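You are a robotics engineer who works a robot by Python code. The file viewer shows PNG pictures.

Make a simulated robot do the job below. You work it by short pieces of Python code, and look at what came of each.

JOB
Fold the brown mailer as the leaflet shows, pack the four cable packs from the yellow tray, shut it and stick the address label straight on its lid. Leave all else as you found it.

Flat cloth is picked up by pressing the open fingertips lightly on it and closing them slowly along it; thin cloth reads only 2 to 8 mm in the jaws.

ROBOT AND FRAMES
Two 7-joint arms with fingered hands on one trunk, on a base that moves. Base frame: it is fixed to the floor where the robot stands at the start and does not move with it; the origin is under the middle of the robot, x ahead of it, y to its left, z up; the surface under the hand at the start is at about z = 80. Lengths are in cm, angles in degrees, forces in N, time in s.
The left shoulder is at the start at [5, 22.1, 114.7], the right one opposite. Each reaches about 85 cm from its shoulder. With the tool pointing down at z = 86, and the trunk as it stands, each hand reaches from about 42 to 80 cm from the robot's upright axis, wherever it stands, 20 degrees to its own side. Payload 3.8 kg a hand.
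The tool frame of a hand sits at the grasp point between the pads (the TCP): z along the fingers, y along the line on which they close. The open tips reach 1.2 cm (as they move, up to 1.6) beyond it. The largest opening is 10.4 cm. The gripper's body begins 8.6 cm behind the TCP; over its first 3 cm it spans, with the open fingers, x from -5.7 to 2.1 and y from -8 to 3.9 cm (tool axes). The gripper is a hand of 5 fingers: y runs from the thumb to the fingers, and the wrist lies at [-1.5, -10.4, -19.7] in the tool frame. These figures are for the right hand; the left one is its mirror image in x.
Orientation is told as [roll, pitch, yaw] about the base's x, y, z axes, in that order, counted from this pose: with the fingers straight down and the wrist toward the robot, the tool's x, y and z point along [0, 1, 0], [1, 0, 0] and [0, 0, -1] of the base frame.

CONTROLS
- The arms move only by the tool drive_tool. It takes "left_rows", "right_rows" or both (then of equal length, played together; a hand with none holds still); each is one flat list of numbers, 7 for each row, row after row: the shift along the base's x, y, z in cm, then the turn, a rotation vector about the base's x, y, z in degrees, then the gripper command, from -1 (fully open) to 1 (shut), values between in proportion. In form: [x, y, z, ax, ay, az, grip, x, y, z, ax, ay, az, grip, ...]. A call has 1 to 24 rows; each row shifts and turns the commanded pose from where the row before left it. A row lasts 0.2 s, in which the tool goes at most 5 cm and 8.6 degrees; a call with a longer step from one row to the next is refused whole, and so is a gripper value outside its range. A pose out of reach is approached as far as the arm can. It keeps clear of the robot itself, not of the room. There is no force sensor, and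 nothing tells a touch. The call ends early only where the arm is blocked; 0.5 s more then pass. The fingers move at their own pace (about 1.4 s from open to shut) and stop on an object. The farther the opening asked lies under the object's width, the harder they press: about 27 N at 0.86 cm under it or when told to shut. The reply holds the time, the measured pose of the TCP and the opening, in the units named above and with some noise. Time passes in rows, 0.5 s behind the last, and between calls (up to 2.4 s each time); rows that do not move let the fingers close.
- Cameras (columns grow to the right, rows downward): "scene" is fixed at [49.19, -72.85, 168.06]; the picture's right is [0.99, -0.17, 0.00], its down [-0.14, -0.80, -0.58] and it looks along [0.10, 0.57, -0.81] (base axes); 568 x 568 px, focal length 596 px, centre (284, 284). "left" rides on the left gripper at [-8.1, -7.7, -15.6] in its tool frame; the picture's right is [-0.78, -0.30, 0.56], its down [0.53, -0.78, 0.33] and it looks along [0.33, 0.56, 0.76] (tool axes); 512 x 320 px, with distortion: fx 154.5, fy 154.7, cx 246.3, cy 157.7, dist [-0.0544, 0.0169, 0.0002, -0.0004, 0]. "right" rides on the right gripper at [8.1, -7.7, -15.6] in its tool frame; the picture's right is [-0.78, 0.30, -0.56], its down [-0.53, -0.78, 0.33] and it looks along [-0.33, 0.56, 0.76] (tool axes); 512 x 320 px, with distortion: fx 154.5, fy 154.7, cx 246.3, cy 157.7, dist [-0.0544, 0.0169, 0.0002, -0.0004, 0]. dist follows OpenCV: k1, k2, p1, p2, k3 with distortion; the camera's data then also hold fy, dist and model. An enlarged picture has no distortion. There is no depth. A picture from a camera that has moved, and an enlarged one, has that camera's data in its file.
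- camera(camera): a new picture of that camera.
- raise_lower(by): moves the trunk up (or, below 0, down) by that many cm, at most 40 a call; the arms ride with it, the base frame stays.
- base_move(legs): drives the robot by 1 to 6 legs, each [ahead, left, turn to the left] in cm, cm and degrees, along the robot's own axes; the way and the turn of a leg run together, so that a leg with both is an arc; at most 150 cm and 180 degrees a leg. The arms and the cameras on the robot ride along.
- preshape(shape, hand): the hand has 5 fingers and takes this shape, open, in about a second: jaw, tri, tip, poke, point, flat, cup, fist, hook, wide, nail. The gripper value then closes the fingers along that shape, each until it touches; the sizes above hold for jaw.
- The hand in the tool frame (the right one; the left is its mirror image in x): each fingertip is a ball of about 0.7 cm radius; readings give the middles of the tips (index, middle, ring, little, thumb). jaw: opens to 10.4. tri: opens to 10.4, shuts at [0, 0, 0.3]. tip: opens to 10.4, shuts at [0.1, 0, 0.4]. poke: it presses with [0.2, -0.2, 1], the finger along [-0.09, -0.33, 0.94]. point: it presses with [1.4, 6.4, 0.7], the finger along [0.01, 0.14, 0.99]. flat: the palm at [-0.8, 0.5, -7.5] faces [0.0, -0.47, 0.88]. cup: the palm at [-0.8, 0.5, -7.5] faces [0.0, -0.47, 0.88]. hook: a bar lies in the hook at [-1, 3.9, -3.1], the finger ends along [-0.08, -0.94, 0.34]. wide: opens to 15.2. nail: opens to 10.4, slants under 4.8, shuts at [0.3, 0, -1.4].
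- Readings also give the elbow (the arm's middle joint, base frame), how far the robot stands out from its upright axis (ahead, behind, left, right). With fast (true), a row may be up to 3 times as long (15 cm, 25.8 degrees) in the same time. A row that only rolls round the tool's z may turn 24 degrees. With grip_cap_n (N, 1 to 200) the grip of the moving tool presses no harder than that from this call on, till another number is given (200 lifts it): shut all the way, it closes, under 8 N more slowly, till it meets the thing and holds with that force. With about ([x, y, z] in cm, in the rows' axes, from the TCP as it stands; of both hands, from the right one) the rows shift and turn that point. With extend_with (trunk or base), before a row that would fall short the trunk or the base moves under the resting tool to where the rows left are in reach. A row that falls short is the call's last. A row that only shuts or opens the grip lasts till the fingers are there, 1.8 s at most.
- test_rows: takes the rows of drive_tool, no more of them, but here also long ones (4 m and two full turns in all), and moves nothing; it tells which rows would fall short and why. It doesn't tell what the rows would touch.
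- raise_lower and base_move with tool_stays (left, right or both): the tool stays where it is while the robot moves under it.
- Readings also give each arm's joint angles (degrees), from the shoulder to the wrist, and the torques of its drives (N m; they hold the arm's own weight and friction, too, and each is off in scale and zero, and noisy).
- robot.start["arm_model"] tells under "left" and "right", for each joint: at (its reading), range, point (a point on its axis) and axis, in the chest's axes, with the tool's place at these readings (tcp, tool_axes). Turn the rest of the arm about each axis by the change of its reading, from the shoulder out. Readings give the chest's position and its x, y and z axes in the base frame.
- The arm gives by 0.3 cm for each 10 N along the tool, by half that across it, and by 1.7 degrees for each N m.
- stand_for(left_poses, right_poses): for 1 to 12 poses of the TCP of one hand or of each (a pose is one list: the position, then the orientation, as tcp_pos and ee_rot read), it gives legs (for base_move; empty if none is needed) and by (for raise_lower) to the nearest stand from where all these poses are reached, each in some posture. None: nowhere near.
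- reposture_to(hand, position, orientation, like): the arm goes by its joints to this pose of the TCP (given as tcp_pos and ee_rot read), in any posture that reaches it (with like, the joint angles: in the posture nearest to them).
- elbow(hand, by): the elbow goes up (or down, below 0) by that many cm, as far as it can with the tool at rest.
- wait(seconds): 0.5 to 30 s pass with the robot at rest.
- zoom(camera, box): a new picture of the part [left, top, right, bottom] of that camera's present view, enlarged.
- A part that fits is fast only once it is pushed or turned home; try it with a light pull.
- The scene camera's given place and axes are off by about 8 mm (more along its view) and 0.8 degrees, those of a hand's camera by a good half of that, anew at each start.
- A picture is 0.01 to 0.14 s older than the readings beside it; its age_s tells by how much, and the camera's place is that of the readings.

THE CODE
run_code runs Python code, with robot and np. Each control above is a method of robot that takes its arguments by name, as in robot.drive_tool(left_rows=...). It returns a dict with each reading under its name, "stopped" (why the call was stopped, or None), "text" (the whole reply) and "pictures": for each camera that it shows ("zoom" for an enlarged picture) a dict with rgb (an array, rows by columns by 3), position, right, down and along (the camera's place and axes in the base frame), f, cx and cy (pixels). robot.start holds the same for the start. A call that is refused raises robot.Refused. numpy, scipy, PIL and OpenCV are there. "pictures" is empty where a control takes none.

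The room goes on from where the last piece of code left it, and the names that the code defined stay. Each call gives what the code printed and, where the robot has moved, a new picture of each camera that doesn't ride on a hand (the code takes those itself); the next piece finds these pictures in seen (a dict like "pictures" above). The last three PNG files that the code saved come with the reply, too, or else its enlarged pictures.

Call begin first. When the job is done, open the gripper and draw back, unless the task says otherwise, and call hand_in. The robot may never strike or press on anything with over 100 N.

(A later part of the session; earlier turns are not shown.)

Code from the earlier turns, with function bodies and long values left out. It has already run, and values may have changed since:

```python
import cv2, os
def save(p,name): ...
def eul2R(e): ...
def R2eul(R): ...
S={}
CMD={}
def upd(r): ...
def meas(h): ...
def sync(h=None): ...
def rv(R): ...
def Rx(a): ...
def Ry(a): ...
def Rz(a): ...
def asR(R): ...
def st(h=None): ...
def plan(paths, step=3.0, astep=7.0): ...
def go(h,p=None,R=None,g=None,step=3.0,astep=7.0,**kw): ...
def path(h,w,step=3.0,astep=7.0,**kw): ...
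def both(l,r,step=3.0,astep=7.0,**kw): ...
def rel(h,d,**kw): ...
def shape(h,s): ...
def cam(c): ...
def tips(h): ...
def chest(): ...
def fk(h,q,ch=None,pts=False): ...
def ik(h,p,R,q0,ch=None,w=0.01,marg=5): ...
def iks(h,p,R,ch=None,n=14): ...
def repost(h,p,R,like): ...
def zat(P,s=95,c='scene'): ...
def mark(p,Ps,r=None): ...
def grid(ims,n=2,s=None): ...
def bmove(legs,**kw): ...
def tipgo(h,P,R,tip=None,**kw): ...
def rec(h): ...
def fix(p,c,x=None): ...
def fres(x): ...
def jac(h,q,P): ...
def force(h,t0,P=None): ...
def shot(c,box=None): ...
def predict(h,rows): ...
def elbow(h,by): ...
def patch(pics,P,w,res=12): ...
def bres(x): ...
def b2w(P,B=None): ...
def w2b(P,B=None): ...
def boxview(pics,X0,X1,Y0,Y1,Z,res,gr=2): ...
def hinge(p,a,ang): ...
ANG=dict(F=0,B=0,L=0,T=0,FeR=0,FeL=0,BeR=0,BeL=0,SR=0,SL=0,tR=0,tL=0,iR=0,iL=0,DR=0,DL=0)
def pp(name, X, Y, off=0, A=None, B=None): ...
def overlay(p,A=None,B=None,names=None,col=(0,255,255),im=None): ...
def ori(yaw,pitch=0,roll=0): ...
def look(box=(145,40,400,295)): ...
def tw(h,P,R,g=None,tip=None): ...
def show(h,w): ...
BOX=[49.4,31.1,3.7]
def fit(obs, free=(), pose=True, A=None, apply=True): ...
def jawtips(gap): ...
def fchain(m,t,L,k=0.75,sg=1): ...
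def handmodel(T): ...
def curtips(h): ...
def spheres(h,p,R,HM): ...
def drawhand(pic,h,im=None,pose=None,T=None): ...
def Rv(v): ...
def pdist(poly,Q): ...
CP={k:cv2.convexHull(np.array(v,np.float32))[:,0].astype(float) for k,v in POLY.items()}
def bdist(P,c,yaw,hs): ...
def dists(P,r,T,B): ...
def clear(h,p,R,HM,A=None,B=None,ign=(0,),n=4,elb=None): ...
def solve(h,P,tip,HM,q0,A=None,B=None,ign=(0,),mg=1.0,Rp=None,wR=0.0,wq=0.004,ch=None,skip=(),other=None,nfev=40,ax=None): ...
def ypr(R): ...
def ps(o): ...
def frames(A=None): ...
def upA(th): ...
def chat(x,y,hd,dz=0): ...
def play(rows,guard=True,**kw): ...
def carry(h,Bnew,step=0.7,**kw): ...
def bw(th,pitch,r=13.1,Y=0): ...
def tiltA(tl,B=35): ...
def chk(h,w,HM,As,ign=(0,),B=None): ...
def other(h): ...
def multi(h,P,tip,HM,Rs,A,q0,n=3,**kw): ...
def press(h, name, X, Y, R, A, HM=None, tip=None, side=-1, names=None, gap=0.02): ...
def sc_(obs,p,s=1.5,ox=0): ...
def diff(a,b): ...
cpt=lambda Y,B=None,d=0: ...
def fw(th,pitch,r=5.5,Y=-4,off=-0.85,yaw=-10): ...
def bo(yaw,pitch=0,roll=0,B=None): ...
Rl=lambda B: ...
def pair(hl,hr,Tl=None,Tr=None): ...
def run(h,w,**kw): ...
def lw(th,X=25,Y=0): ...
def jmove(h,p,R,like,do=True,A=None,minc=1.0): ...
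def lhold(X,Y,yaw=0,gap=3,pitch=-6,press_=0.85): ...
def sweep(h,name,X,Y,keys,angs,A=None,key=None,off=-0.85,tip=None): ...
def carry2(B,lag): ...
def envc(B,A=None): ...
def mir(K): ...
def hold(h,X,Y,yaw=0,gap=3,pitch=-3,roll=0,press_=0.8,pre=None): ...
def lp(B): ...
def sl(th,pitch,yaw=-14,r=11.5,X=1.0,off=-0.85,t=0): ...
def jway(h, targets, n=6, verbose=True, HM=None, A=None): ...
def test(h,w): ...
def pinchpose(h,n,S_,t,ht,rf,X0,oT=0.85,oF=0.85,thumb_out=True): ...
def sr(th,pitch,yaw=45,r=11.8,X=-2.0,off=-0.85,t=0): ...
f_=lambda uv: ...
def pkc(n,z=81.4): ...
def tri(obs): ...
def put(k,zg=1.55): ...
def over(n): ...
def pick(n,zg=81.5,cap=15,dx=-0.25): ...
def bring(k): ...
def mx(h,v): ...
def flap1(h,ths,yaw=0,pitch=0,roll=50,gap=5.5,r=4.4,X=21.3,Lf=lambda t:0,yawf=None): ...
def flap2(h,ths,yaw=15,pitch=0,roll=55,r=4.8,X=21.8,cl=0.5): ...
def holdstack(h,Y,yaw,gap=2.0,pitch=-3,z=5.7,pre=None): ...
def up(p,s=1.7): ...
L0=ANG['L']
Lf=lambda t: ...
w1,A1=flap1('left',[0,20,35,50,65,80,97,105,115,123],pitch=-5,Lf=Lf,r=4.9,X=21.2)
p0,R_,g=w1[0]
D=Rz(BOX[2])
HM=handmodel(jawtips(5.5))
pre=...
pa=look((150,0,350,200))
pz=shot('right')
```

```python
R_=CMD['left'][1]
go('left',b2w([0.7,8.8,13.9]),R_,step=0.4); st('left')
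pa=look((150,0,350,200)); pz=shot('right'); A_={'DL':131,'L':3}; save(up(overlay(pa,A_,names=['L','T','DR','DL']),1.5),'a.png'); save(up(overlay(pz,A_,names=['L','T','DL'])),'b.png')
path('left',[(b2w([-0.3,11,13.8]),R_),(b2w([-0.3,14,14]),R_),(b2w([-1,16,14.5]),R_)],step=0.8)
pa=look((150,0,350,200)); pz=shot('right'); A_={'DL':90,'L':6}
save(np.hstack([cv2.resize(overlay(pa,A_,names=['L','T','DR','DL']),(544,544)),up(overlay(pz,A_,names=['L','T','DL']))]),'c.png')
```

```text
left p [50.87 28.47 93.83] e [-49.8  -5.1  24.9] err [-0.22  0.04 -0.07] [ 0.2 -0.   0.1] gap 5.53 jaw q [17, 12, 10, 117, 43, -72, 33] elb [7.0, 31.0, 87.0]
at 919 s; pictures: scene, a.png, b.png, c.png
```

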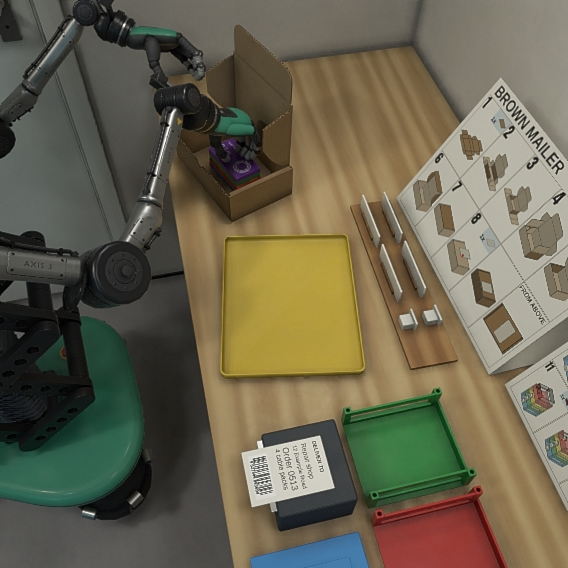

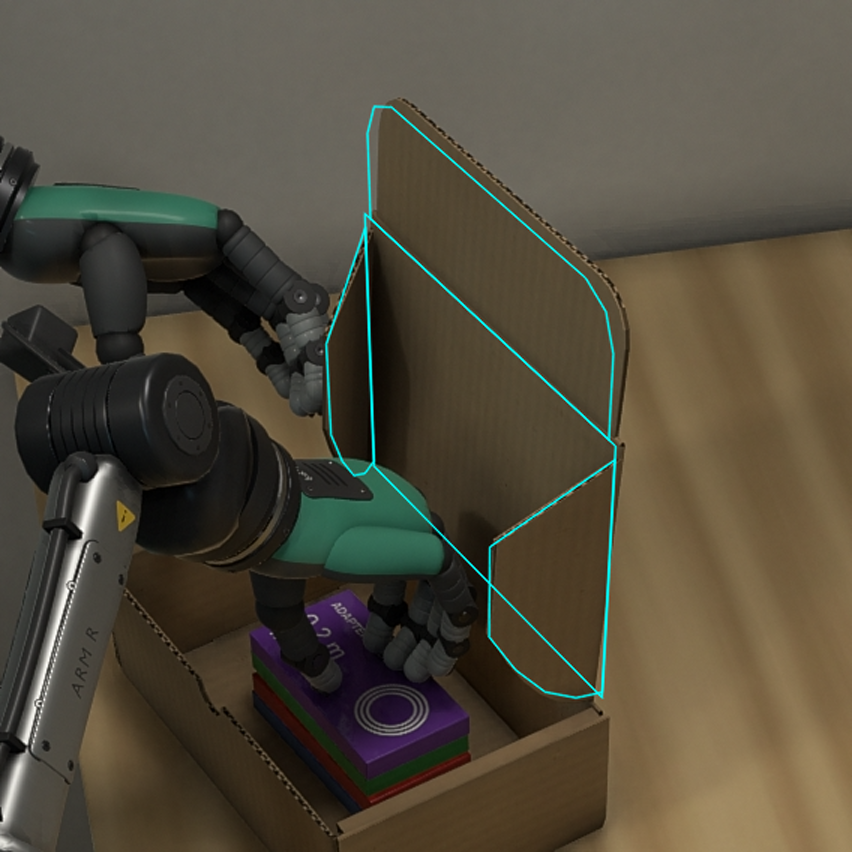

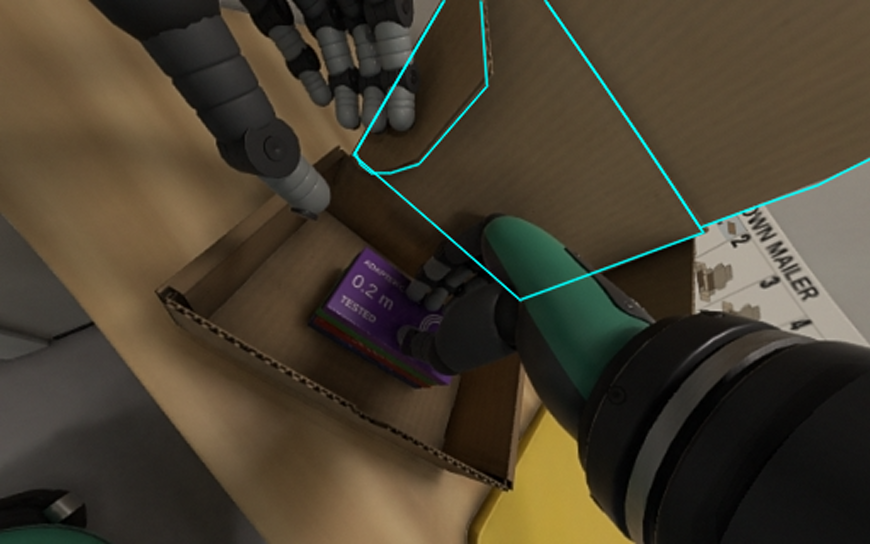

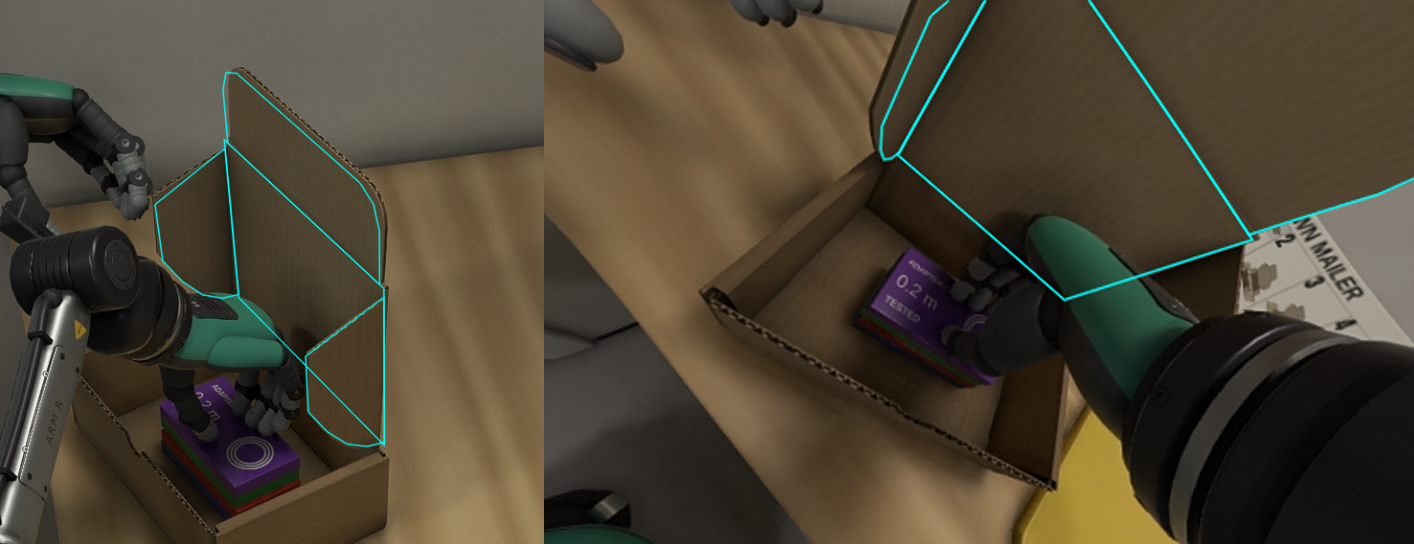

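```python
path('left',[(b2w([-0.2,13,14]),R_),(b2w([-0.1,10.5,13.8]),R_),(b2w([0.7,8.9,13.9]),R_),(b2w([1.1,8.45,13.9]),R_)],step=0.6); st('left')
pz=shot('right'); A_={'DL':133,'L':1}; save(up(overlay(pz,A_,names=['L','T','DL'])),'b.png')
path('left',[(b2w([-0.3,11,13.8]),R_),(b2w([-0.3,14,14]),R_),(b2w([-2,16,15]),R_)],step=0.8)
pz=shot('right')
w=[(b2w([0,-0.8,8]),bo(5,-3)),(b2w([-2.5,-0.8,12]),bo(5,-5)),(b2w([-7,-3,14]),bo(5,-15)),(b2w([-12,-7,15]),bo(5,-35))]
chk('right',w,handmodel(jawtips(2)),{'DL':90},(),); run('right',w,step=2); st('right')
pa=look((150,0,350,200)); pb=shot('right'); pl=shot('left'); A_={'DL':90,'L':4}
save(up(overlay(pa,A_,names=['L','T','DR','DL','F']),1.5),'a.png'); save(np.vstack([up(overlay(pb,A_,names=['L','T','DL','DR','tL','tR']),2),up(overlay(pl,A_,names=['L','T','DL','DR','tL','tR']),2)]),'c.png')
```

```text
left p [51.46 28.42 93.89] e [-49.9  -5.2  25. ] err [-0.14  0.14 -0.01] [ 0.2 -0.1  0.2] gap 5.48 jaw q [18, 13, 8, 116, 43, -71, 33] elb [7.0, 31.0, 87.0]
0 [(2.2, 'L', 1.2), (3.1, 'DR', 5.0), (3.1, 'F', 4.1)]
1 [(3.7, 'DR', 3.2), (4.5, 'F', 4.0), (4.7, 'L', 1.2)]
2 [(5.4, 'DR', 3.1), (5.4, 'F', 4.0), (8.0, 'iR', 2.0)]
3 [(8.1, 'F', 4.0), (8.6, 'SR', 2.0), (8.6, 'iR', 1.0)]
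right p [46.08  9.03 95.26] e [  0.3 -35.3  29.3] err [-0.11  0.27  0.26] [ 0.4 -0.1 -0.3] gap 1.99 jaw q [40, 36, -57, 136, -8, -70, 56] elb [26.0, -33.0, 94.0]
at 929 s; pictures: scene, b.png, a.png, c.png
```

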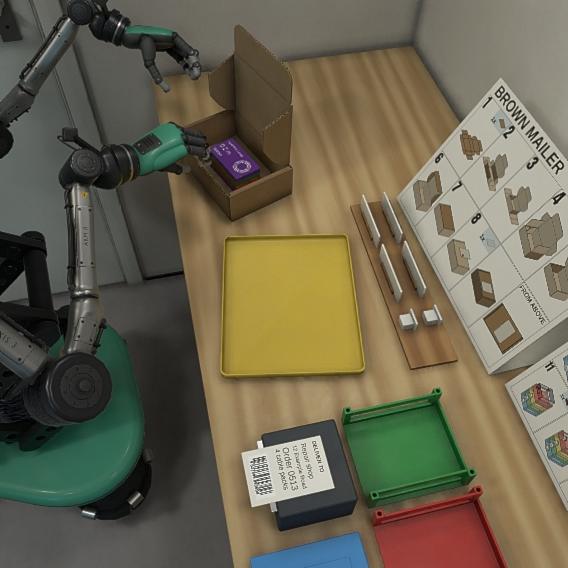

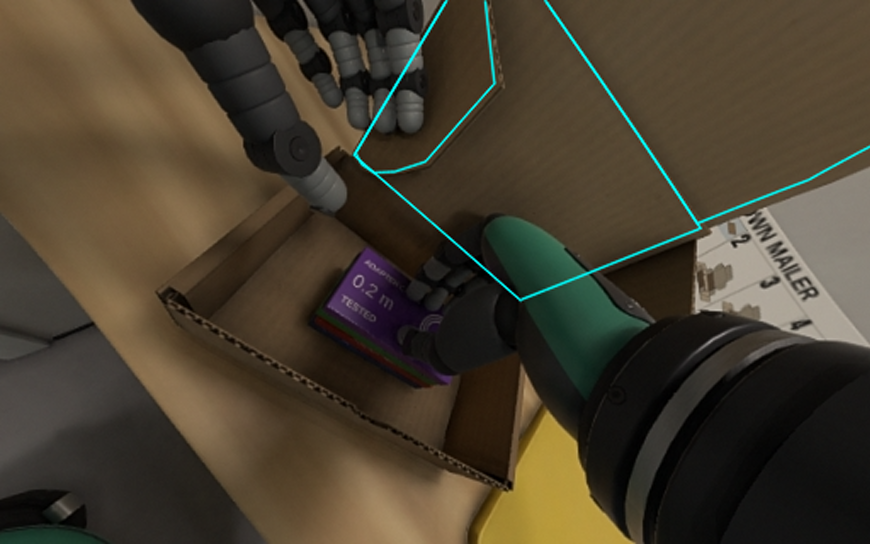

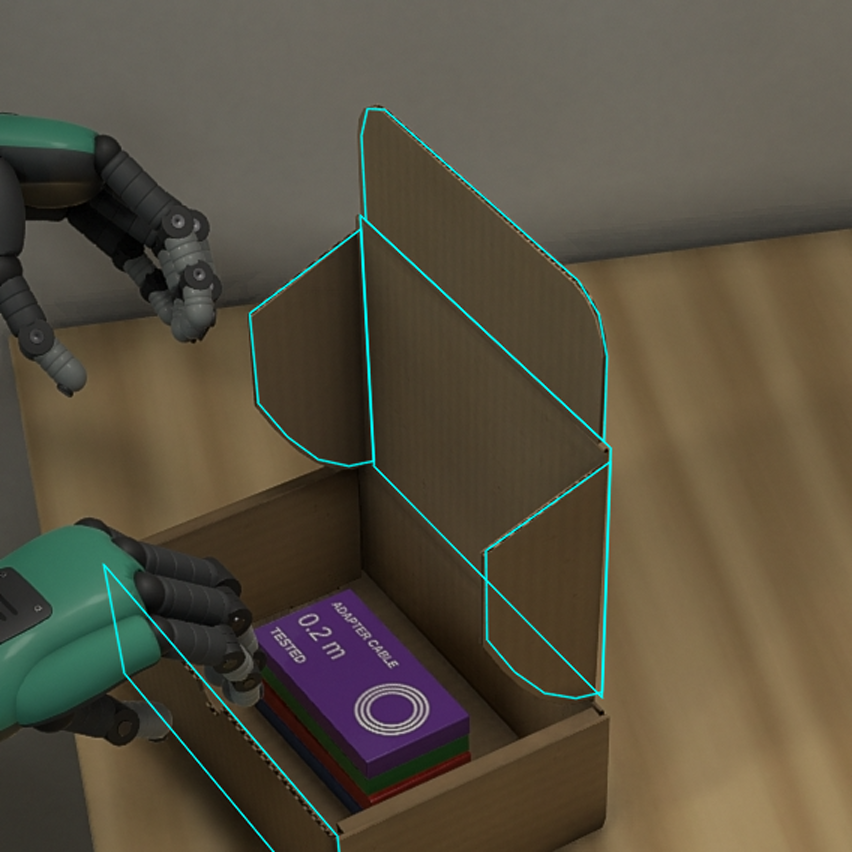

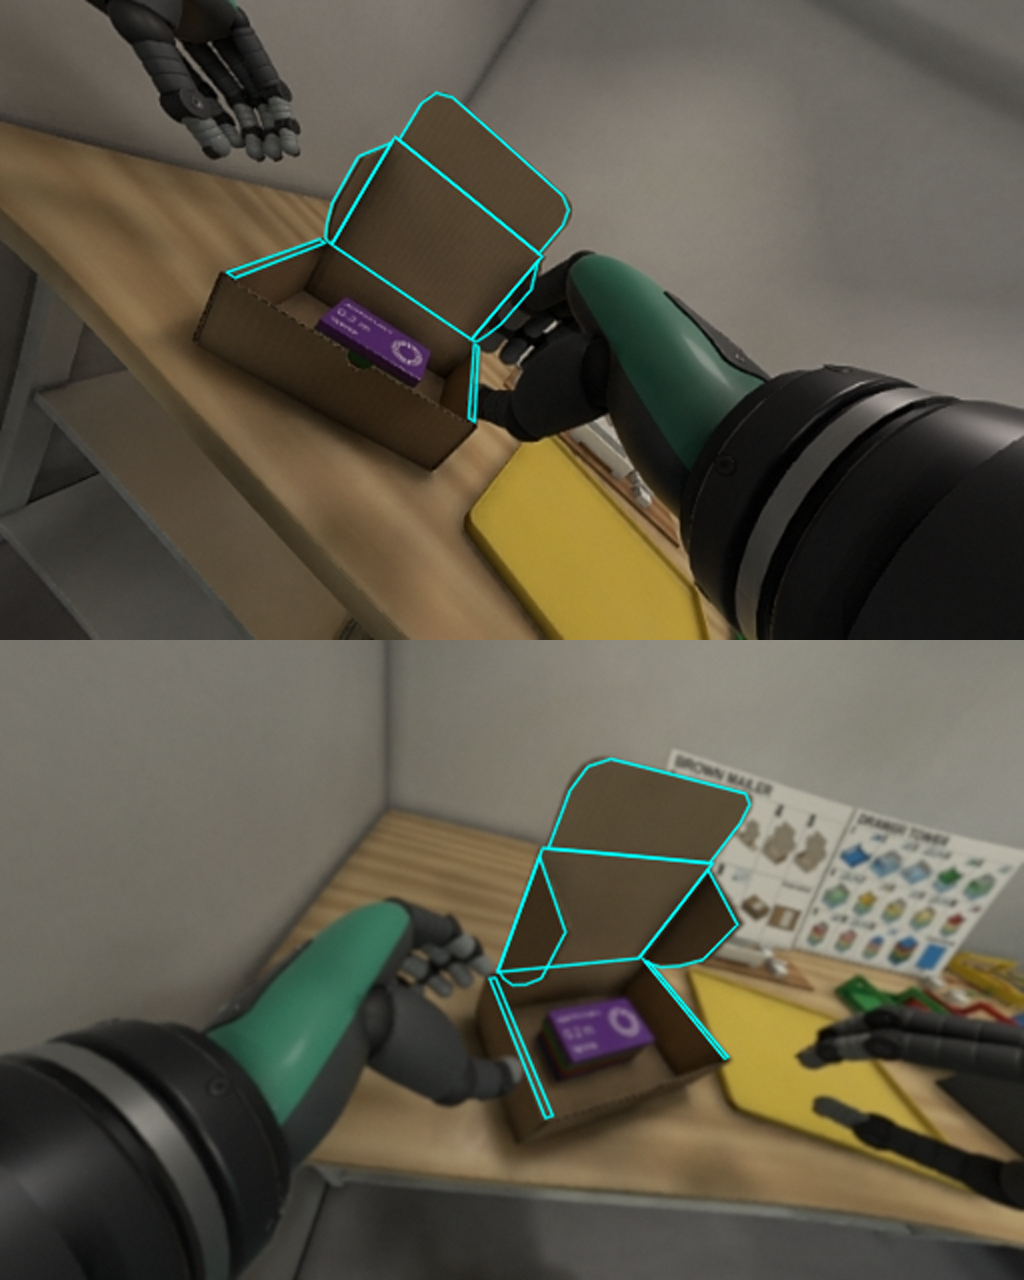

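```python
ANG.update(L=4.5,DL=90,DR=91.5)
def support(h,pitch,yaw,Xt,Y,L=4.5,zt=6.05):
    R=bo(yaw,pitch); A_={'L':L}
    for gap in np.arange(2,10.4,0.05):
        T_=jawtips(gap); HM=handmodel(T_); p=b2w([Xt,Y,zt])-R@mx(h,T_[4])
        Q=w2b(spheres(h,p,R,HM)); M=frames(A_)['L']; d=pdist(CP['L'],(Q-M[:3,3])@M[:3,:3])-HM[:,3]
        if d.min()<0.02: break
    print('pitch',pitch,'Xt',Xt,'gap',round(gap,2),'touch',HM[d.argmin(),4],Q[d.argmin()].round(1),clear(h,p,R,HM,dict(A_,T=105),None,(),5)[1:])
    return p,R,gap
for pitch in [-35,-45,-52]:
    for Xt in [-0.5,0.8,2]: support('left',pitch,-3,Xt,0)
def tuck1(h,phis,Rf,r=5.3,Y=0,gap=0.0,L=4.5):
    w=[];As=[]; T_=jawtips(gap); HM=handmodel(T_)
    for ph in phis:
        R=Rf(ph); A_={'T':ph,'L':L if np.isscalar(L) else L(ph)}; M=frames(A_)['T']
        for off in np.arange(6,0.7,-0.05):
            p=pp('T',28.3+r,Y,-off,A_)-R@mx(h,T_[4]); Q=w2b(spheres(h,p,R,HM)); Ql=(Q-M[:3,3])@M[:3,:3]; d=pdist(CP['T'],Ql)-HM[:,3]
            if d.min()<0.02: break
        w.append((p,R,1-gap/5.2)); As.append(A_)
        print(ph,w2b(p).round(1),'off',round(off,2),HM[d.argmin(),4],'r',(Ql[d.argmin(),0]-28.3).round(1),clear(h,p,R,HM,A_,None,(),3)[1:])
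    return w,As
w,As=tuck1('right',[0,20,40,60,80,100],lambda ph:bo(5,np.interp(ph,[0,60,100],[-5,-10,-20])))
print(test('right',w)[:300]); show('right',w); print(S['trunk travel left (down, up)'])
```

```text
pitch -35 Xt -0.5 gap 7.15 touch 1.1 [ 6.6  0.7 12.9] [(1.0, 'T', 5.0), (2.5, 'F', 4.2), (2.9, 'B', 1.0), (4.3, 'DL', 5.0)]
pitch -35 Xt 0.8 gap 5.2 touch 1.1 [ 6.6  0.7 11.8] [(1.4, 'T', 5.0), (2.0, 'B', 1.0), (2.7, 'F', 4.2), (4.1, 'DL', 5.0)]
pitch -35 Xt 2 gap 3.55 touch 1.1 [ 6.7  0.8 10.8] [(1.3, 'B', 1.0), (1.9, 'T', 5.0), (3.3, 'F', 4.2), (4.0, 'DL', 5.0)]
pitch -45 Xt -0.5 gap 8.55 touch 1.0 [ 6.8  0.7 13. ] [(1.0, 'T', 1.2), (1.9, 'F', 4.2), (4.5, 'DL', 3.2), (5.0, 'B', 1.0)]
pitch -45 Xt 0.8 gap 6.75 touch 1.0 [ 6.8  0.8 11.8] [(1.4, 'T', 5.0), (2.2, 'F', 4.2), (3.8, 'B', 1.0), (4.4, 'DL', 3.2)]
pitch -45 Xt 2 gap 5.0 touch 1.1 [ 6.6  0.8 12.5] [(1.7, 'T', 5.0), (2.6, 'B', 1.0), (2.8, 'F', 4.2), (4.2, 'DL', 5.0)]
pitch -52 Xt -0.5 gap 10.0 touch 1.0 [ 6.8  0.7 15. ] [(0.3, 'T', 1.2), (1.8, 'F', 4.2), (4.6, 'DL', 3.2), (5.1, 'base', 4.0)]
pitch -52 Xt 0.8 gap 7.9 touch 1.0 [ 6.8  0.8 13.3] [(1.2, 'T', 1.2), (1.9, 'F', 4.2), (4.5, 'DL', 3.2), (5.1, 'base', 4.0)]
pitch -52 Xt 2 gap 6.0 touch 1.0 [ 6.8  0.9 11.9] [(1.9, 'T', 1.2), (2.5, 'F', 4.2), (3.9, 'B', 1.0), (4.4, 'DL', 3.2)]
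0 [11.3  0.1 27. ] off 2.95 4.1 r 6.8 [(5.2, 'L', 4.0), (10.1, 'DR', 3.0)]
20 [ 8.4  0.1 27.3] off 2.05 4.1 r 7.3 [(4.8, 'L', 4.0), (9.5, 'DR', 3.0)]
40 [ 5.8  0.1 26.5] off 1.25 4.0 r 6.9 [(4.2, 'L', 1.0), (8.7, 'DR', 3.0)]
60 [ 4.1  0.1 25.1] off 0.85 4.0 r 5.3 [(3.5, 'L', 1.0), (7.9, 'DR', 3.0)]
80 [ 3.2  0.1 23.5] off 0.85 4.0 r 5.3 [(3.2, 'L', 1.0), (7.2, 'DR', 3.0)]
100 [ 2.9  0.1 21.7] off 0.85 4.0 r 5.3 [(2.5, 'L', 1.1), (6.2, 'DR', 3.0)]
every row is in reach
right fingertips at the last pose, as now bent (base frame): [[57.7, 23.0, 102.0], [58.6, 21.5, 102.0], [59.3, 20.0, 102.4], [59.9, 18.7, 103.6], [55.2, 20.8, 100.9]]
1 0.0 elb [ 33. -23.  98.] wr [ 39.   5. 114.] [ 59.  18. -52. 112.  15. -80.  43.]
3 0.01 elb [ 36. -12. 106.] wr [ 49.  13. 122.] [ 79.  -2. -48.  73.  26. -81.  32.]
5 0.0 elb [ 36.  -9. 111.] wr [ 51.  16. 126.] [ 88.  -9. -45.  57.  30. -81.  28.]
7 0.0 elb [ 36. -12. 106.] wr [ 47.  14. 123.] [ 78.  -2. -48.  79.  26. -86.  34.]
9 0.0 elb [ 35. -16. 101.] wr [ 43.  12. 117.] [ 68.   5. -52.  93.  16. -79.  41.]
[-22.1, 23.5]
at 929 s; pictures: scene
```

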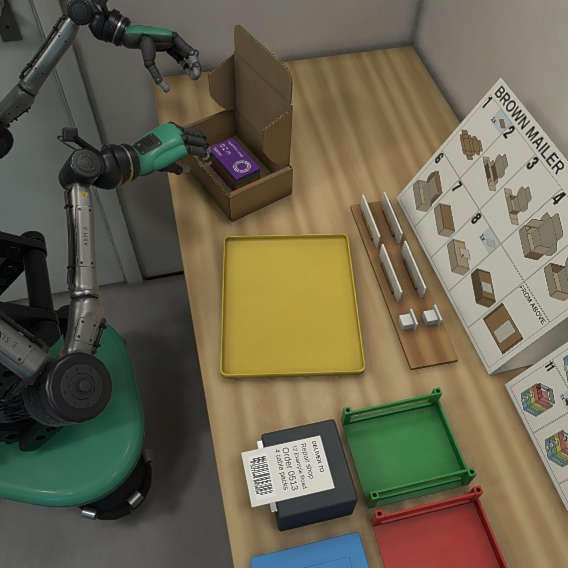

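```python
wT,AT=tuck1('right',[0,20,40,60,80,95],lambda ph:bo(5,np.interp(ph,[0,60,100],[-3,-8,-15])),r=5.0,L=lambda ph:np.interp(ph,[0,20,100],[4.5,8,8]))
HM=handmodel(jawtips(0))
w=[(b2w([-8,-6,24]),bo(5,-20),1.0),(b2w([0,-2,31.5]),bo(5,-8)),(b2w([12.3,0,31.5]),bo(5,-3)),(wT[0][0]+D@[1,0,0],wT[0][1])]
chk('right',w,HM,None,()); run('right',w,step=3,grip_cap_n=10); st('right')
ps_,Rs_,gs=support('left',-45,-3,-0.1,0)
HM=handmodel(jawtips(gs))
w=[(b2w([-6,14,17]),bo(0,-15,-30),1-gs/5.2),(b2w([-7,6,16]),bo(-3,-35,-8)),(ps_+D@[-5,0,5],Rs_),(ps_+D@[-1.2,0,1.5],Rs_)]
chk('left',w,HM,None,()); show('left',w+[(ps_,Rs_)]); print(test('left',w)[:200]); print([pair(x[:2],meas('right'),jawtips(gs),None)[0] for x in w],[pair((ps_,Rs_),x[:2],jawtips(gs),None)[0] for x in wT])
```

```text
0 [11.3  0.1 26.6] off 2.95 4.1 r 6.6 [(5.0, 'L', 4.0), (9.9, 'DR', 3.0)]
20 [ 7.3  0.1 27. ] off 2.0 4.1 r 7.1 [(4.5, 'L', 4.0), (9.2, 'DR', 3.0)]
40 [ 4.8  0.1 26. ] off 1.15 4.0 r 6.6 [(3.8, 'L', 1.0), (8.3, 'DR', 3.0)]
60 [ 3.4  0.1 24.6] off 0.85 4.0 r 5.0 [(3.1, 'L', 1.0), (7.6, 'DR', 3.0)]
80 [ 2.6  0.1 23.1] off 0.85 4.0 r 5.0 [(2.7, 'L', 1.0), (6.9, 'DR', 3.0)]
95 [ 2.3  0.1 21.8] off 0.85 4.0 r 5.0 [(2.0, 'L', 1.1), (6.3, 'DR', 3.0)]
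0 [(9.6, 'DR', 2.0), (12.2, 'T', 1.2), (13.3, 'L', 1.1)]
1 [(6.2, 'T', 1.1), (11.2, 'L', 1.0), (12.9, 'DR', 2.0)]
2 [(4.3, 'T', 4.0), (9.8, 'L', 4.0), (13.7, 'DR', 2.0)]
3 [(0.9, 'T', 4.1), (5.5, 'L', 4.0), (10.4, 'DR', 3.0)]
Traceback (most recent call last):
  File "code157", line 4, in <module>
    chk('right',w,HM,None,()); run('right',w,step=3,grip_cap_n=10); st('right')
                               ~~~^^^^^^^^^^^^^^^^^^^^^^^^^^^^^^^^
  File "code72", line 7, in run
    t_=test(h,w); assert 'every row' in t_,t_
                         ^^^^^^^^^^^^^^^^^
AssertionError: right hand would fall short: row 3 (row 3: joint 2 at its end (1 is at the shoulder); short by 0.8 cm and 0.0 degrees; another posture of the arm reaches the last pose; with extend_with the robot looks for a place from which the rows are in reach)
right fingertips at the last pose, as now bent (base frame): [[66.3, 26.9, 106.4], [67.1, 25.4, 106.4], [67.9, 24.0, 106.8], [68.9, 22.9, 108.0], [63.5, 24.7, 106.3]]
at 929 s; pictures: scene
```

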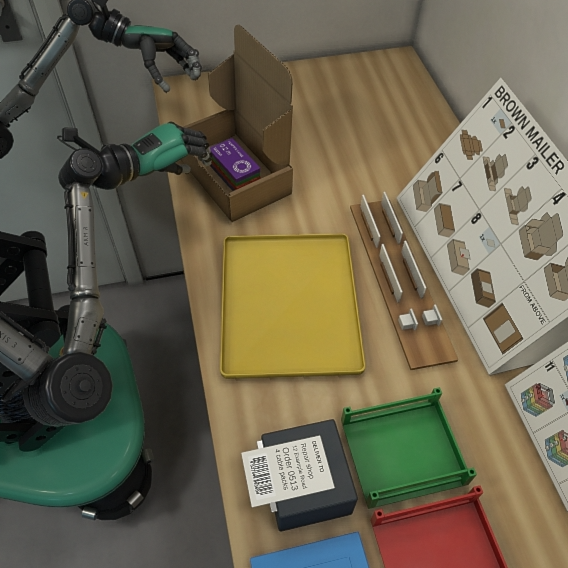

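```python
wT,AT=tuck1('right',[0,20,40,60,80,95],lambda ph:bo(10,np.interp(ph,[0,60,100],[-8,-10,-15]),6),r=5.0,Y=-0.5,L=lambda ph:np.interp(ph,[0,20,100],[4.5,8,8]))
HM=handmodel(jawtips(0))
w=[(b2w([-8,-6,24]),bo(8,-20,3),1.0),(b2w([0,-2,30.5]),bo(10,-12,6)),(b2w([12.3,-0.5,30.5]),bo(10,-10,6)),(wT[0][0]+D@[1,0,0],wT[0][1])]
chk('right',w,HM,None,()); print(test('right',w)[:200]); show('right',w)
run('right',w,step=3,grip_cap_n=10); st('right')
ps_,Rs_,gs=support('left',-45,-3,-0.1,0)
HM=handmodel(jawtips(gs))
w=[(b2w([-6,14,17]),bo(0,-15,-30),1-gs/5.2),(b2w([-7,6,16]),bo(-3,-35,-8)),(ps_+D@[-5,0,5],Rs_),(ps_+D@[-1.2,0,1.5],Rs_)]
chk('left',w,HM,None,()); show('left',w+[(ps_,Rs_)]); print(test('left',w)[:200]); print([pair(x[:2],meas('right'),jawtips(gs),None)[0] for x in w],[pair((ps_,Rs_),x[:2],jawtips(gs),None)[0] for x in wT])
```

```text
0 [11.3 -0.4 26.7] off 3.05 4.1 r 6.4 [(5.0, 'L', 4.0), (9.7, 'DR', 3.0)]
20 [ 7.4 -0.4 27.1] off 2.2 4.1 r 7.0 [(4.6, 'L', 4.0), (8.8, 'DR', 3.0)]
40 [ 4.9 -0.4 26.1] off 1.25 4.0 r 6.6 [(3.8, 'L', 1.0), (7.8, 'DR', 3.0)]
60 [ 3.3 -0.4 24.6] off 0.85 4.0 r 5.0 [(3.0, 'L', 2.0), (6.9, 'DR', 3.0)]
80 [ 2.5 -0.4 23.1] off 0.85 4.0 r 5.0 [(2.5, 'L', 2.0), (6.2, 'DR', 3.0)]
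95 [ 2.3 -0.4 21.8] off 0.9 1.0 r 3.3 [(1.9, 'L', 1.1), (5.6, 'DR', 3.0)]
0 [(9.4, 'DR', 2.0), (12.1, 'T', 1.2), (13.3, 'L', 1.1)]
1 [(5.6, 'T', 1.1), (10.2, 'L', 1.0), (11.8, 'DR', 2.0)]
2 [(3.1, 'T', 4.1), (8.8, 'L', 4.0), (12.7, 'DR', 2.0)]
3 [(0.8, 'T', 4.1), (5.6, 'L', 4.0), (10.2, 'DR', 3.0)]
every row is in reach
right fingertips at the last pose, as now bent (base frame): [[66.4, 26.7, 106.7], [67.4, 25.3, 106.5], [68.3, 23.9, 106.7], [69.3, 22.7, 107.8], [63.9, 24.2, 106.2]]
1 0.0 elb [ 33. -26.  99.] wr [ 37.   0. 119.] [ 61.  23. -45. 123.  28. -87.  42.]
3 0.0 elb [ 37. -17. 106.] wr [ 45.   7. 127.] [ 78.   6. -43.  91.  38. -89.  33.]
5 0.0 elb [ 37. -11. 111.] wr [ 53.  12. 128.] [ 87.  -4. -43.  63.  39. -78.  24.]
7 0.01 elb [ 35.  -8. 113.] wr [ 57.  15. 125.] [ 92. -12. -43.  40.  40. -69.  17.]
right p [ 65.35  25.18 106.67] e [ 6.  -8.2 34.7] err [-0.17  0.22 -0.02] [ 0.1 -0.2 -0.1] gap 0.01 jaw q [98, -7, -62, 41, 58, -63, 22] elb [36.0, -9.0, 116.0]
pitch -45 Xt -0.1 gap 8.0 touch 1.0 [ 6.8  0.7 12.6] [(1.1, 'T', 1.2), (2.0, 'F', 4.2), (4.5, 'DL', 3.2), (4.6, 'B', 1.0)]
0 [(3.5, 'DL', 0.0), (8.4, 'SL', 4.0), (8.6, 'F', 4.0)]
1 [(3.6, 'DL', 2.0), (6.0, 'F', 4.0), (7.4, 'iL', 4.0)]
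2 [(3.4, 'F', 4.0), (5.0, 'L', 1.0), (5.5, 'DL', 3.0)]
3 [(1.2, 'L', 1.0), (2.3, 'F', 4.1), (4.3, 'T', 1.2)]
1 1.31 elb [ 3. 35. 88.] wr [ 27.  36. 110.] [ 10.  21.  11. 136.  35. -81.  32.]
3 3.39 elb [ 6. 32. 87.] wr [ 29.  24. 109.] [ 16.  16. -13. 136.  -2. -80.  35.]
5 0.0 elb [ 5. 30. 86.] wr [ 29.  16. 104.] [ 13.  15. -31. 132. -35. -69.  45.]
7 0.0 elb [ 8. 29. 87.] wr [36. 14. 98.] [ 20.  12. -34. 112. -46. -60.  55.]
8 0.0 elb [ 8. 29. 87.] wr [37. 15. 96.] [ 20.  12. -33. 109. -47. -57.  58.]
every row is in reach
left fingertips at the last pose, as now bent (base frame): [[58.7, 21.2, 93.3], [58.1, 22.8, 93.3], [57.2, 24.3, 93.5], [56.0, 25.3, 94.5], [53.8, 19.9, 88.4]]
[np.float64(18.4), np.float64(15.0), np.float64(10.4), np.float64(10.0)] [np.float64(10.3), np.float64(8.9), np.float64(7.4), np.float64(5.7), np.float64(4.0), np.float64(2.8)]
at 932 s; pictures: scene
```

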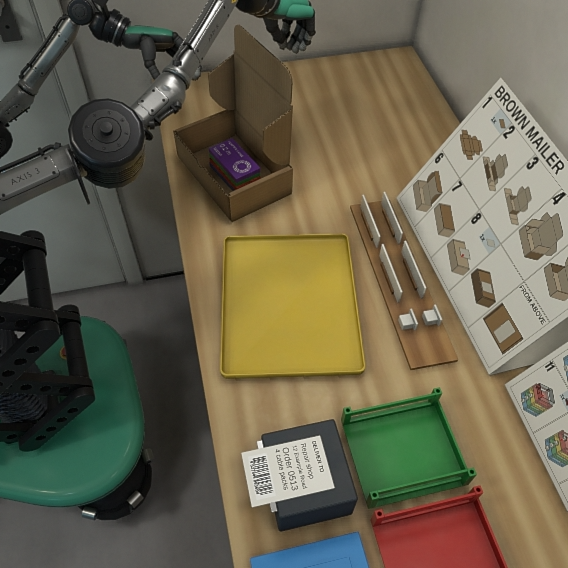

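```python
g3=1-3/5.2
w=[(b2w([-4,14,15]),bo(-3,-10,-30),g3),(b2w([-4,6,14]),bo(-5,-25,-10),g3),(b2w([-2.5,0.5,13]),bo(-4,-38,0),g3)]
chk('left',w,handmodel(jawtips(3)),None,()); show('left',w)
w2=[(ps_+D@[-3,0,3],Rs_,1-gs/5.2),(ps_+D@[-1.0,0,1.2],Rs_)]
run('left',w+w2,step=1.5); st('left'); tL=np.array(S['left_joint torques'])
print(w2b(tips('left')).round(2).tolist())
path('left',[(ps_+D@[0,0,0.6],Rs_),(ps_+D@[0,0,-0.7],Rs_)],step=0.3); st('left')
print(w2b(tips('left')).round(2).tolist(),force('left',tL,tips('left')[4]).round(1))
pa=look((150,0,350,200)); save(overlay(pa,names=['L','T','DR','DL','F']),'a.png'); save(shot('left'),'b.png')
```

```text
0 [(3.4, 'DL', 0.1), (6.7, 'SL', 4.0), (6.7, 'tL', 4.0)]
1 [(1.8, 'DL', 2.1), (4.9, 'F', 4.0), (6.3, 'iL', 4.0)]
2 [(3.5, 'F', 4.1), (5.1, 'DL', 3.1), (6.8, 'L', 1.1)]
1 0.0 elb [ 3. 35. 88.] wr [ 28.  37. 109.] [ 12.  22.  10. 132.  37. -81.  32.]
3 0.01 elb [ 6. 32. 87.] wr [ 30.  23. 107.] [ 15.  18. -18. 134.  -6. -77.  36.]
5 0.0 elb [ 8. 29. 86.] wr [ 32.  14. 102.] [ 18.  13. -35. 123. -37. -71.  46.]
left p [56.27 20.8  90.66] e [  0.  -45.2  21.9] err [ 0.11 -0.09 -0.14] [ 0.1 -0.2  0.1] gap 7.8 jaw q [21, 13, -35, 112, -46, -60, 57] elb [9.0, 29.0, 87.0]
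[[5.74, -1.1, 13.73], [5.85, 0.61, 13.75], [5.67, 2.33, 13.89], [4.78, 3.93, 15.06], [-0.93, -0.18, 7.03]]
left p [56.95 21.22 89.25] e [ -0.2 -45.3  22.1] err [-0.11 -0.09  0.35] [-0.  -0.3  0.2] gap 7.84 jaw q [21, 13, -35, 109, -47, -58, 60] elb [9.0, 29.0, 87.0]
[[6.52, -0.99, 12.33], [6.64, 0.71, 12.34], [6.45, 2.44, 12.48], [5.54, 3.92, 13.8], [0.2, -0.11, 5.95]] [-1.6 -0.4  7.9]
at 938 s; pictures: scene, a.png, b.png
```

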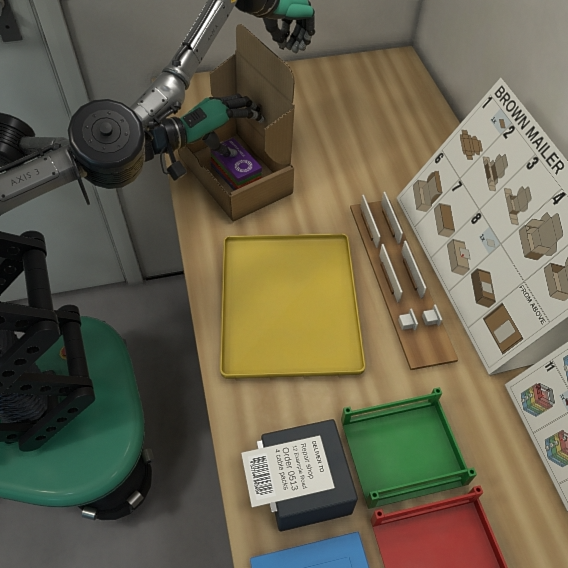

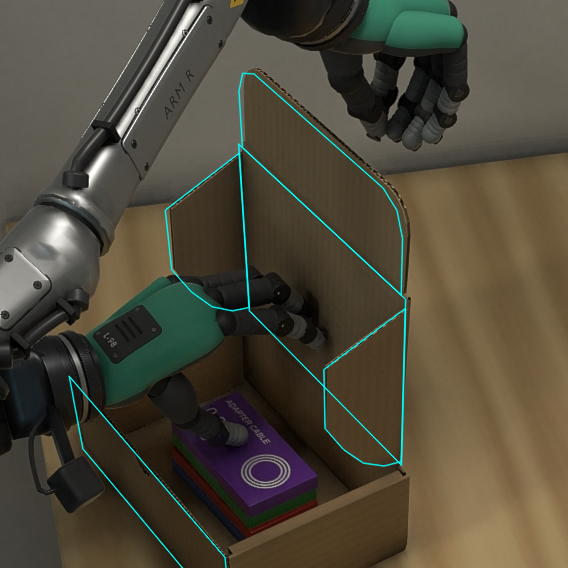

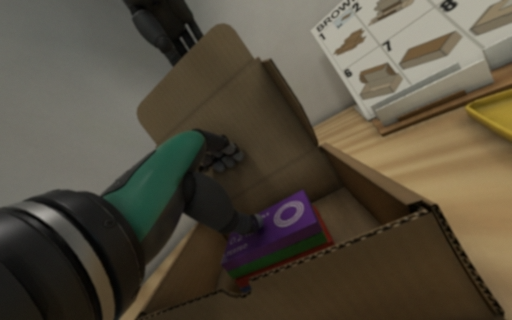

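```python
rel('left',[0,0,-0.25])
path('right',wT[:3],step=0.6); st(); print(w2b(tips('left')).round(2).tolist(),force('left',tL,tips('left')[4]).round(1))
pa=look((150,0,350,200)); save(up(overlay(pa,AT[2],names=['L','T','DR','DL','F']),1.5),'a.png'); save(overlay(shot('right'),AT[2],names=['L','T']),'b.png')
```

```text
left p [56.92 21.29 89.15] e [ -0.3 -46.1  22.2] err [-0.14 -0.02  0.5 ] [ 0.2 -1.1  0.2] gap 7.73 jaw q [20, 13, -35, 109, -48, -58, 60] elb [8.0, 29.0, 86.0]
right p [ 58.55  22.13 106.52] e [ 6.  -9.6 34.5] err [-0.21  0.29  0.39] [ 0.2 -0.2 -0.3] gap 0.01 jaw q [94, 10, -68, 76, 56, -70, 41] elb [38.0, -18.0, 113.0]
[[6.39, -0.83, 12.17], [6.57, 0.86, 12.16], [6.41, 2.52, 12.42], [5.48, 4.0, 13.73], [0.08, -0.17, 5.81]] [-5.1  0.1  9.9]
at 942 s; pictures: scene, a.png, b.png
```

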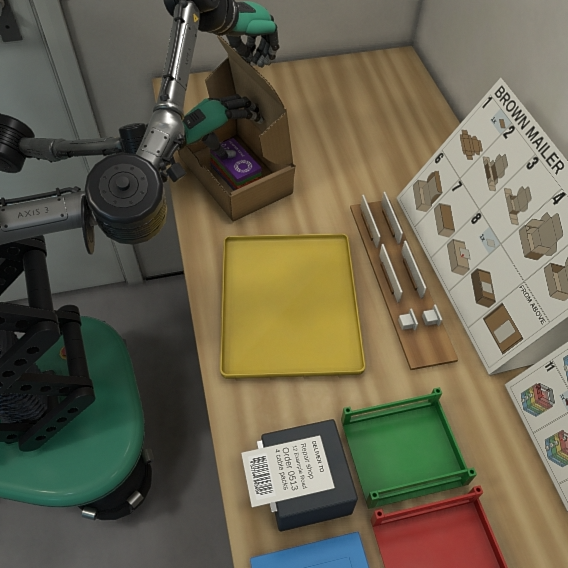

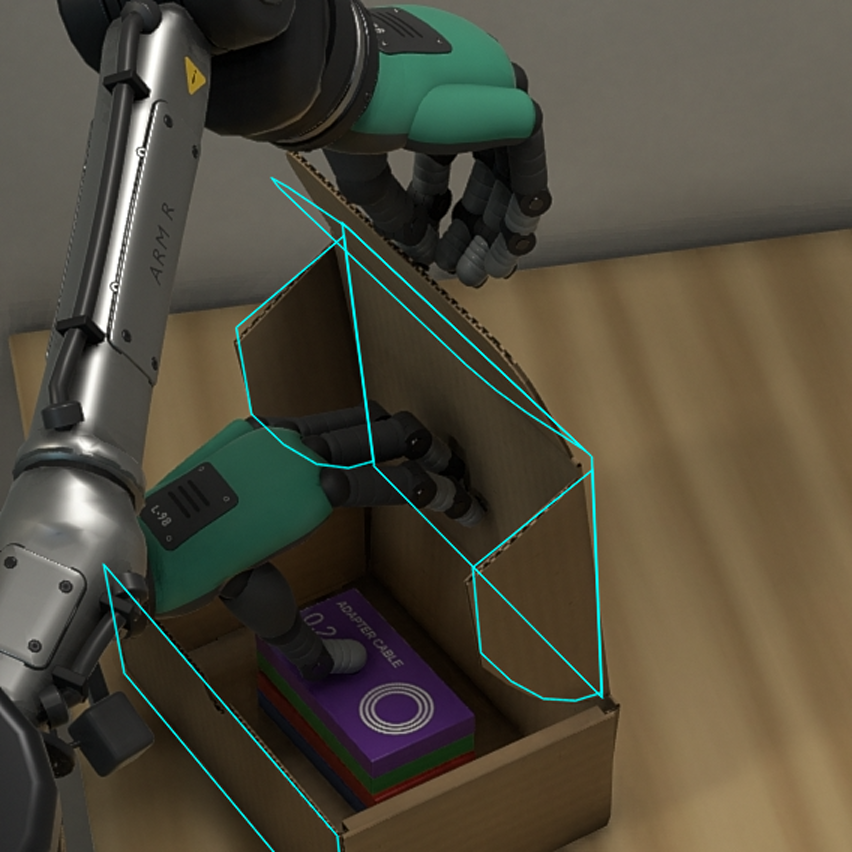

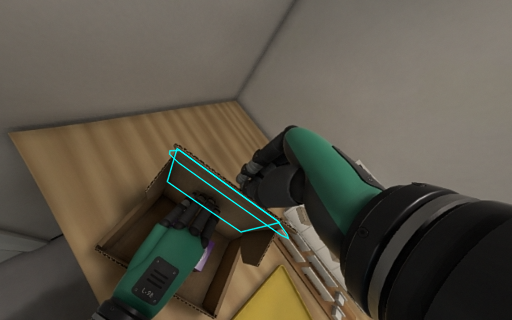

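```python
pz=shot('right',(110,110,330,300)); 
fit(sc_([('L',28.3,-10.15,579,464),('DR',25.4,-16.3,467,582),('DL',25.4,16.3,237,343),('B',14.28,-11.0,612,702),('F',-14.2,-11.0,341,830),('SR',7.15,-11.3,609,824),('T',34.8,7.5,293,152)],pa,1.5),free=('L','T','B'),apply=False)
print(w2b(tips('right')).round(2).tolist()); save(up(pz),'a.png')
```

```text
fit [54.45 20.33 24.43] {'L': np.float64(13.3), 'T': np.float64(17.4), 'B': np.float64(84.8)} res [-0.09  0.03 -0.15 -0.14 -0.19 -0.15  0.25  0.15  0.1   0.05 -0.14 -0.15
  0.22  0.23]
[[5.38, 0.75, 26.24], [5.59, -1.04, 26.2], [5.74, -2.67, 26.37], [5.99, -4.2, 27.35], [4.75, -0.12, 26.28]]
at 942 s; pictures: a.png
```

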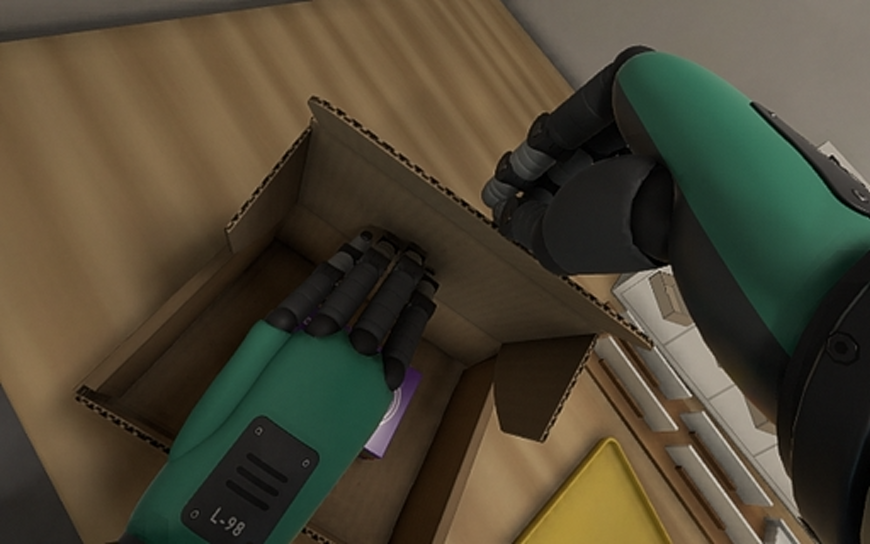

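```python
BOX[:]=[54.45,20.33,24.5]; ANG.update(B=85)
rel('left',[0,0,-0.3])
wT,AT=tuck1('right',[25,40,50,62],lambda ph:bo(10,-8,6),r=4.9,Y=-0.5,L=lambda ph:np.interp(ph,[20,40,100],[14,16,15]))
print([pair(meas('left'),x[:2],None,None)[0] for x in wT])
path('right',wT,step=0.5); st(); print(w2b(tips('left')).round(2).tolist(),force('left',tL,tips('left')[4]).round(1))
pa=look((150,0,350,200)); save(up(overlay(pa,AT[-1],names=['L','T','DR','DL','F']),1.5),'a.png'); pz=shot('right',(110,110,330,300)); save(up(overlay(pz,AT[-1],names=['L','T'])),'b.png'); save(up(overlay(shot('left',(100,0,400,230)),AT[-1],names=['L','T'])),'c.png')
```

```text
25 [ 4.8 -0.4 26.5] off 1.7 4.1 r 7.1 [(4.2, 'L', 1.0), (8.2, 'DR', 3.0)]
40 [ 2.7 -0.4 25.3] off 1.0 4.0 r 6.5 [(3.3, 'L', 1.0), (7.4, 'DR', 3.0)]
50 [ 2.  -0.4 24.5] off 0.85 4.0 r 4.9 [(3.0, 'L', 1.0), (7.0, 'DR', 3.0)]
62 [ 1.5 -0.4 23.7] off 0.85 4.0 r 4.9 [(2.6, 'L', 2.0), (6.6, 'DR', 3.0)]
[np.float64(8.5), np.float64(6.9), np.float64(6.1), np.float64(5.1)]
left p [56.78 21.03 88.99] e [ -0.3 -46.2  22.3] err [-0.28 -0.28  0.64] [ 0.3 -1.2  0.3] gap 7.63 jaw q [20, 13, -35, 108, -49, -57, 61] elb [8.0, 29.0, 87.0]
right p [ 55.64  20.61 104.04] e [ 6.  -8.6 34.5] err [-0.35  0.02  0.34] [ 0.3 -0.5 -0. ] gap 0.01 jaw q [92, 15, -70, 86, 54, -71, 46] elb [38.0, -20.0, 112.0]
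[[5.86, -1.07, 12.23], [6.03, 0.66, 12.08], [5.8, 2.34, 12.27], [4.86, 3.82, 13.57], [-0.42, -0.27, 5.83]] [-6.3 -0.9 11.6]
at 945 s; pictures: scene, a.png, b.png, c.png
```

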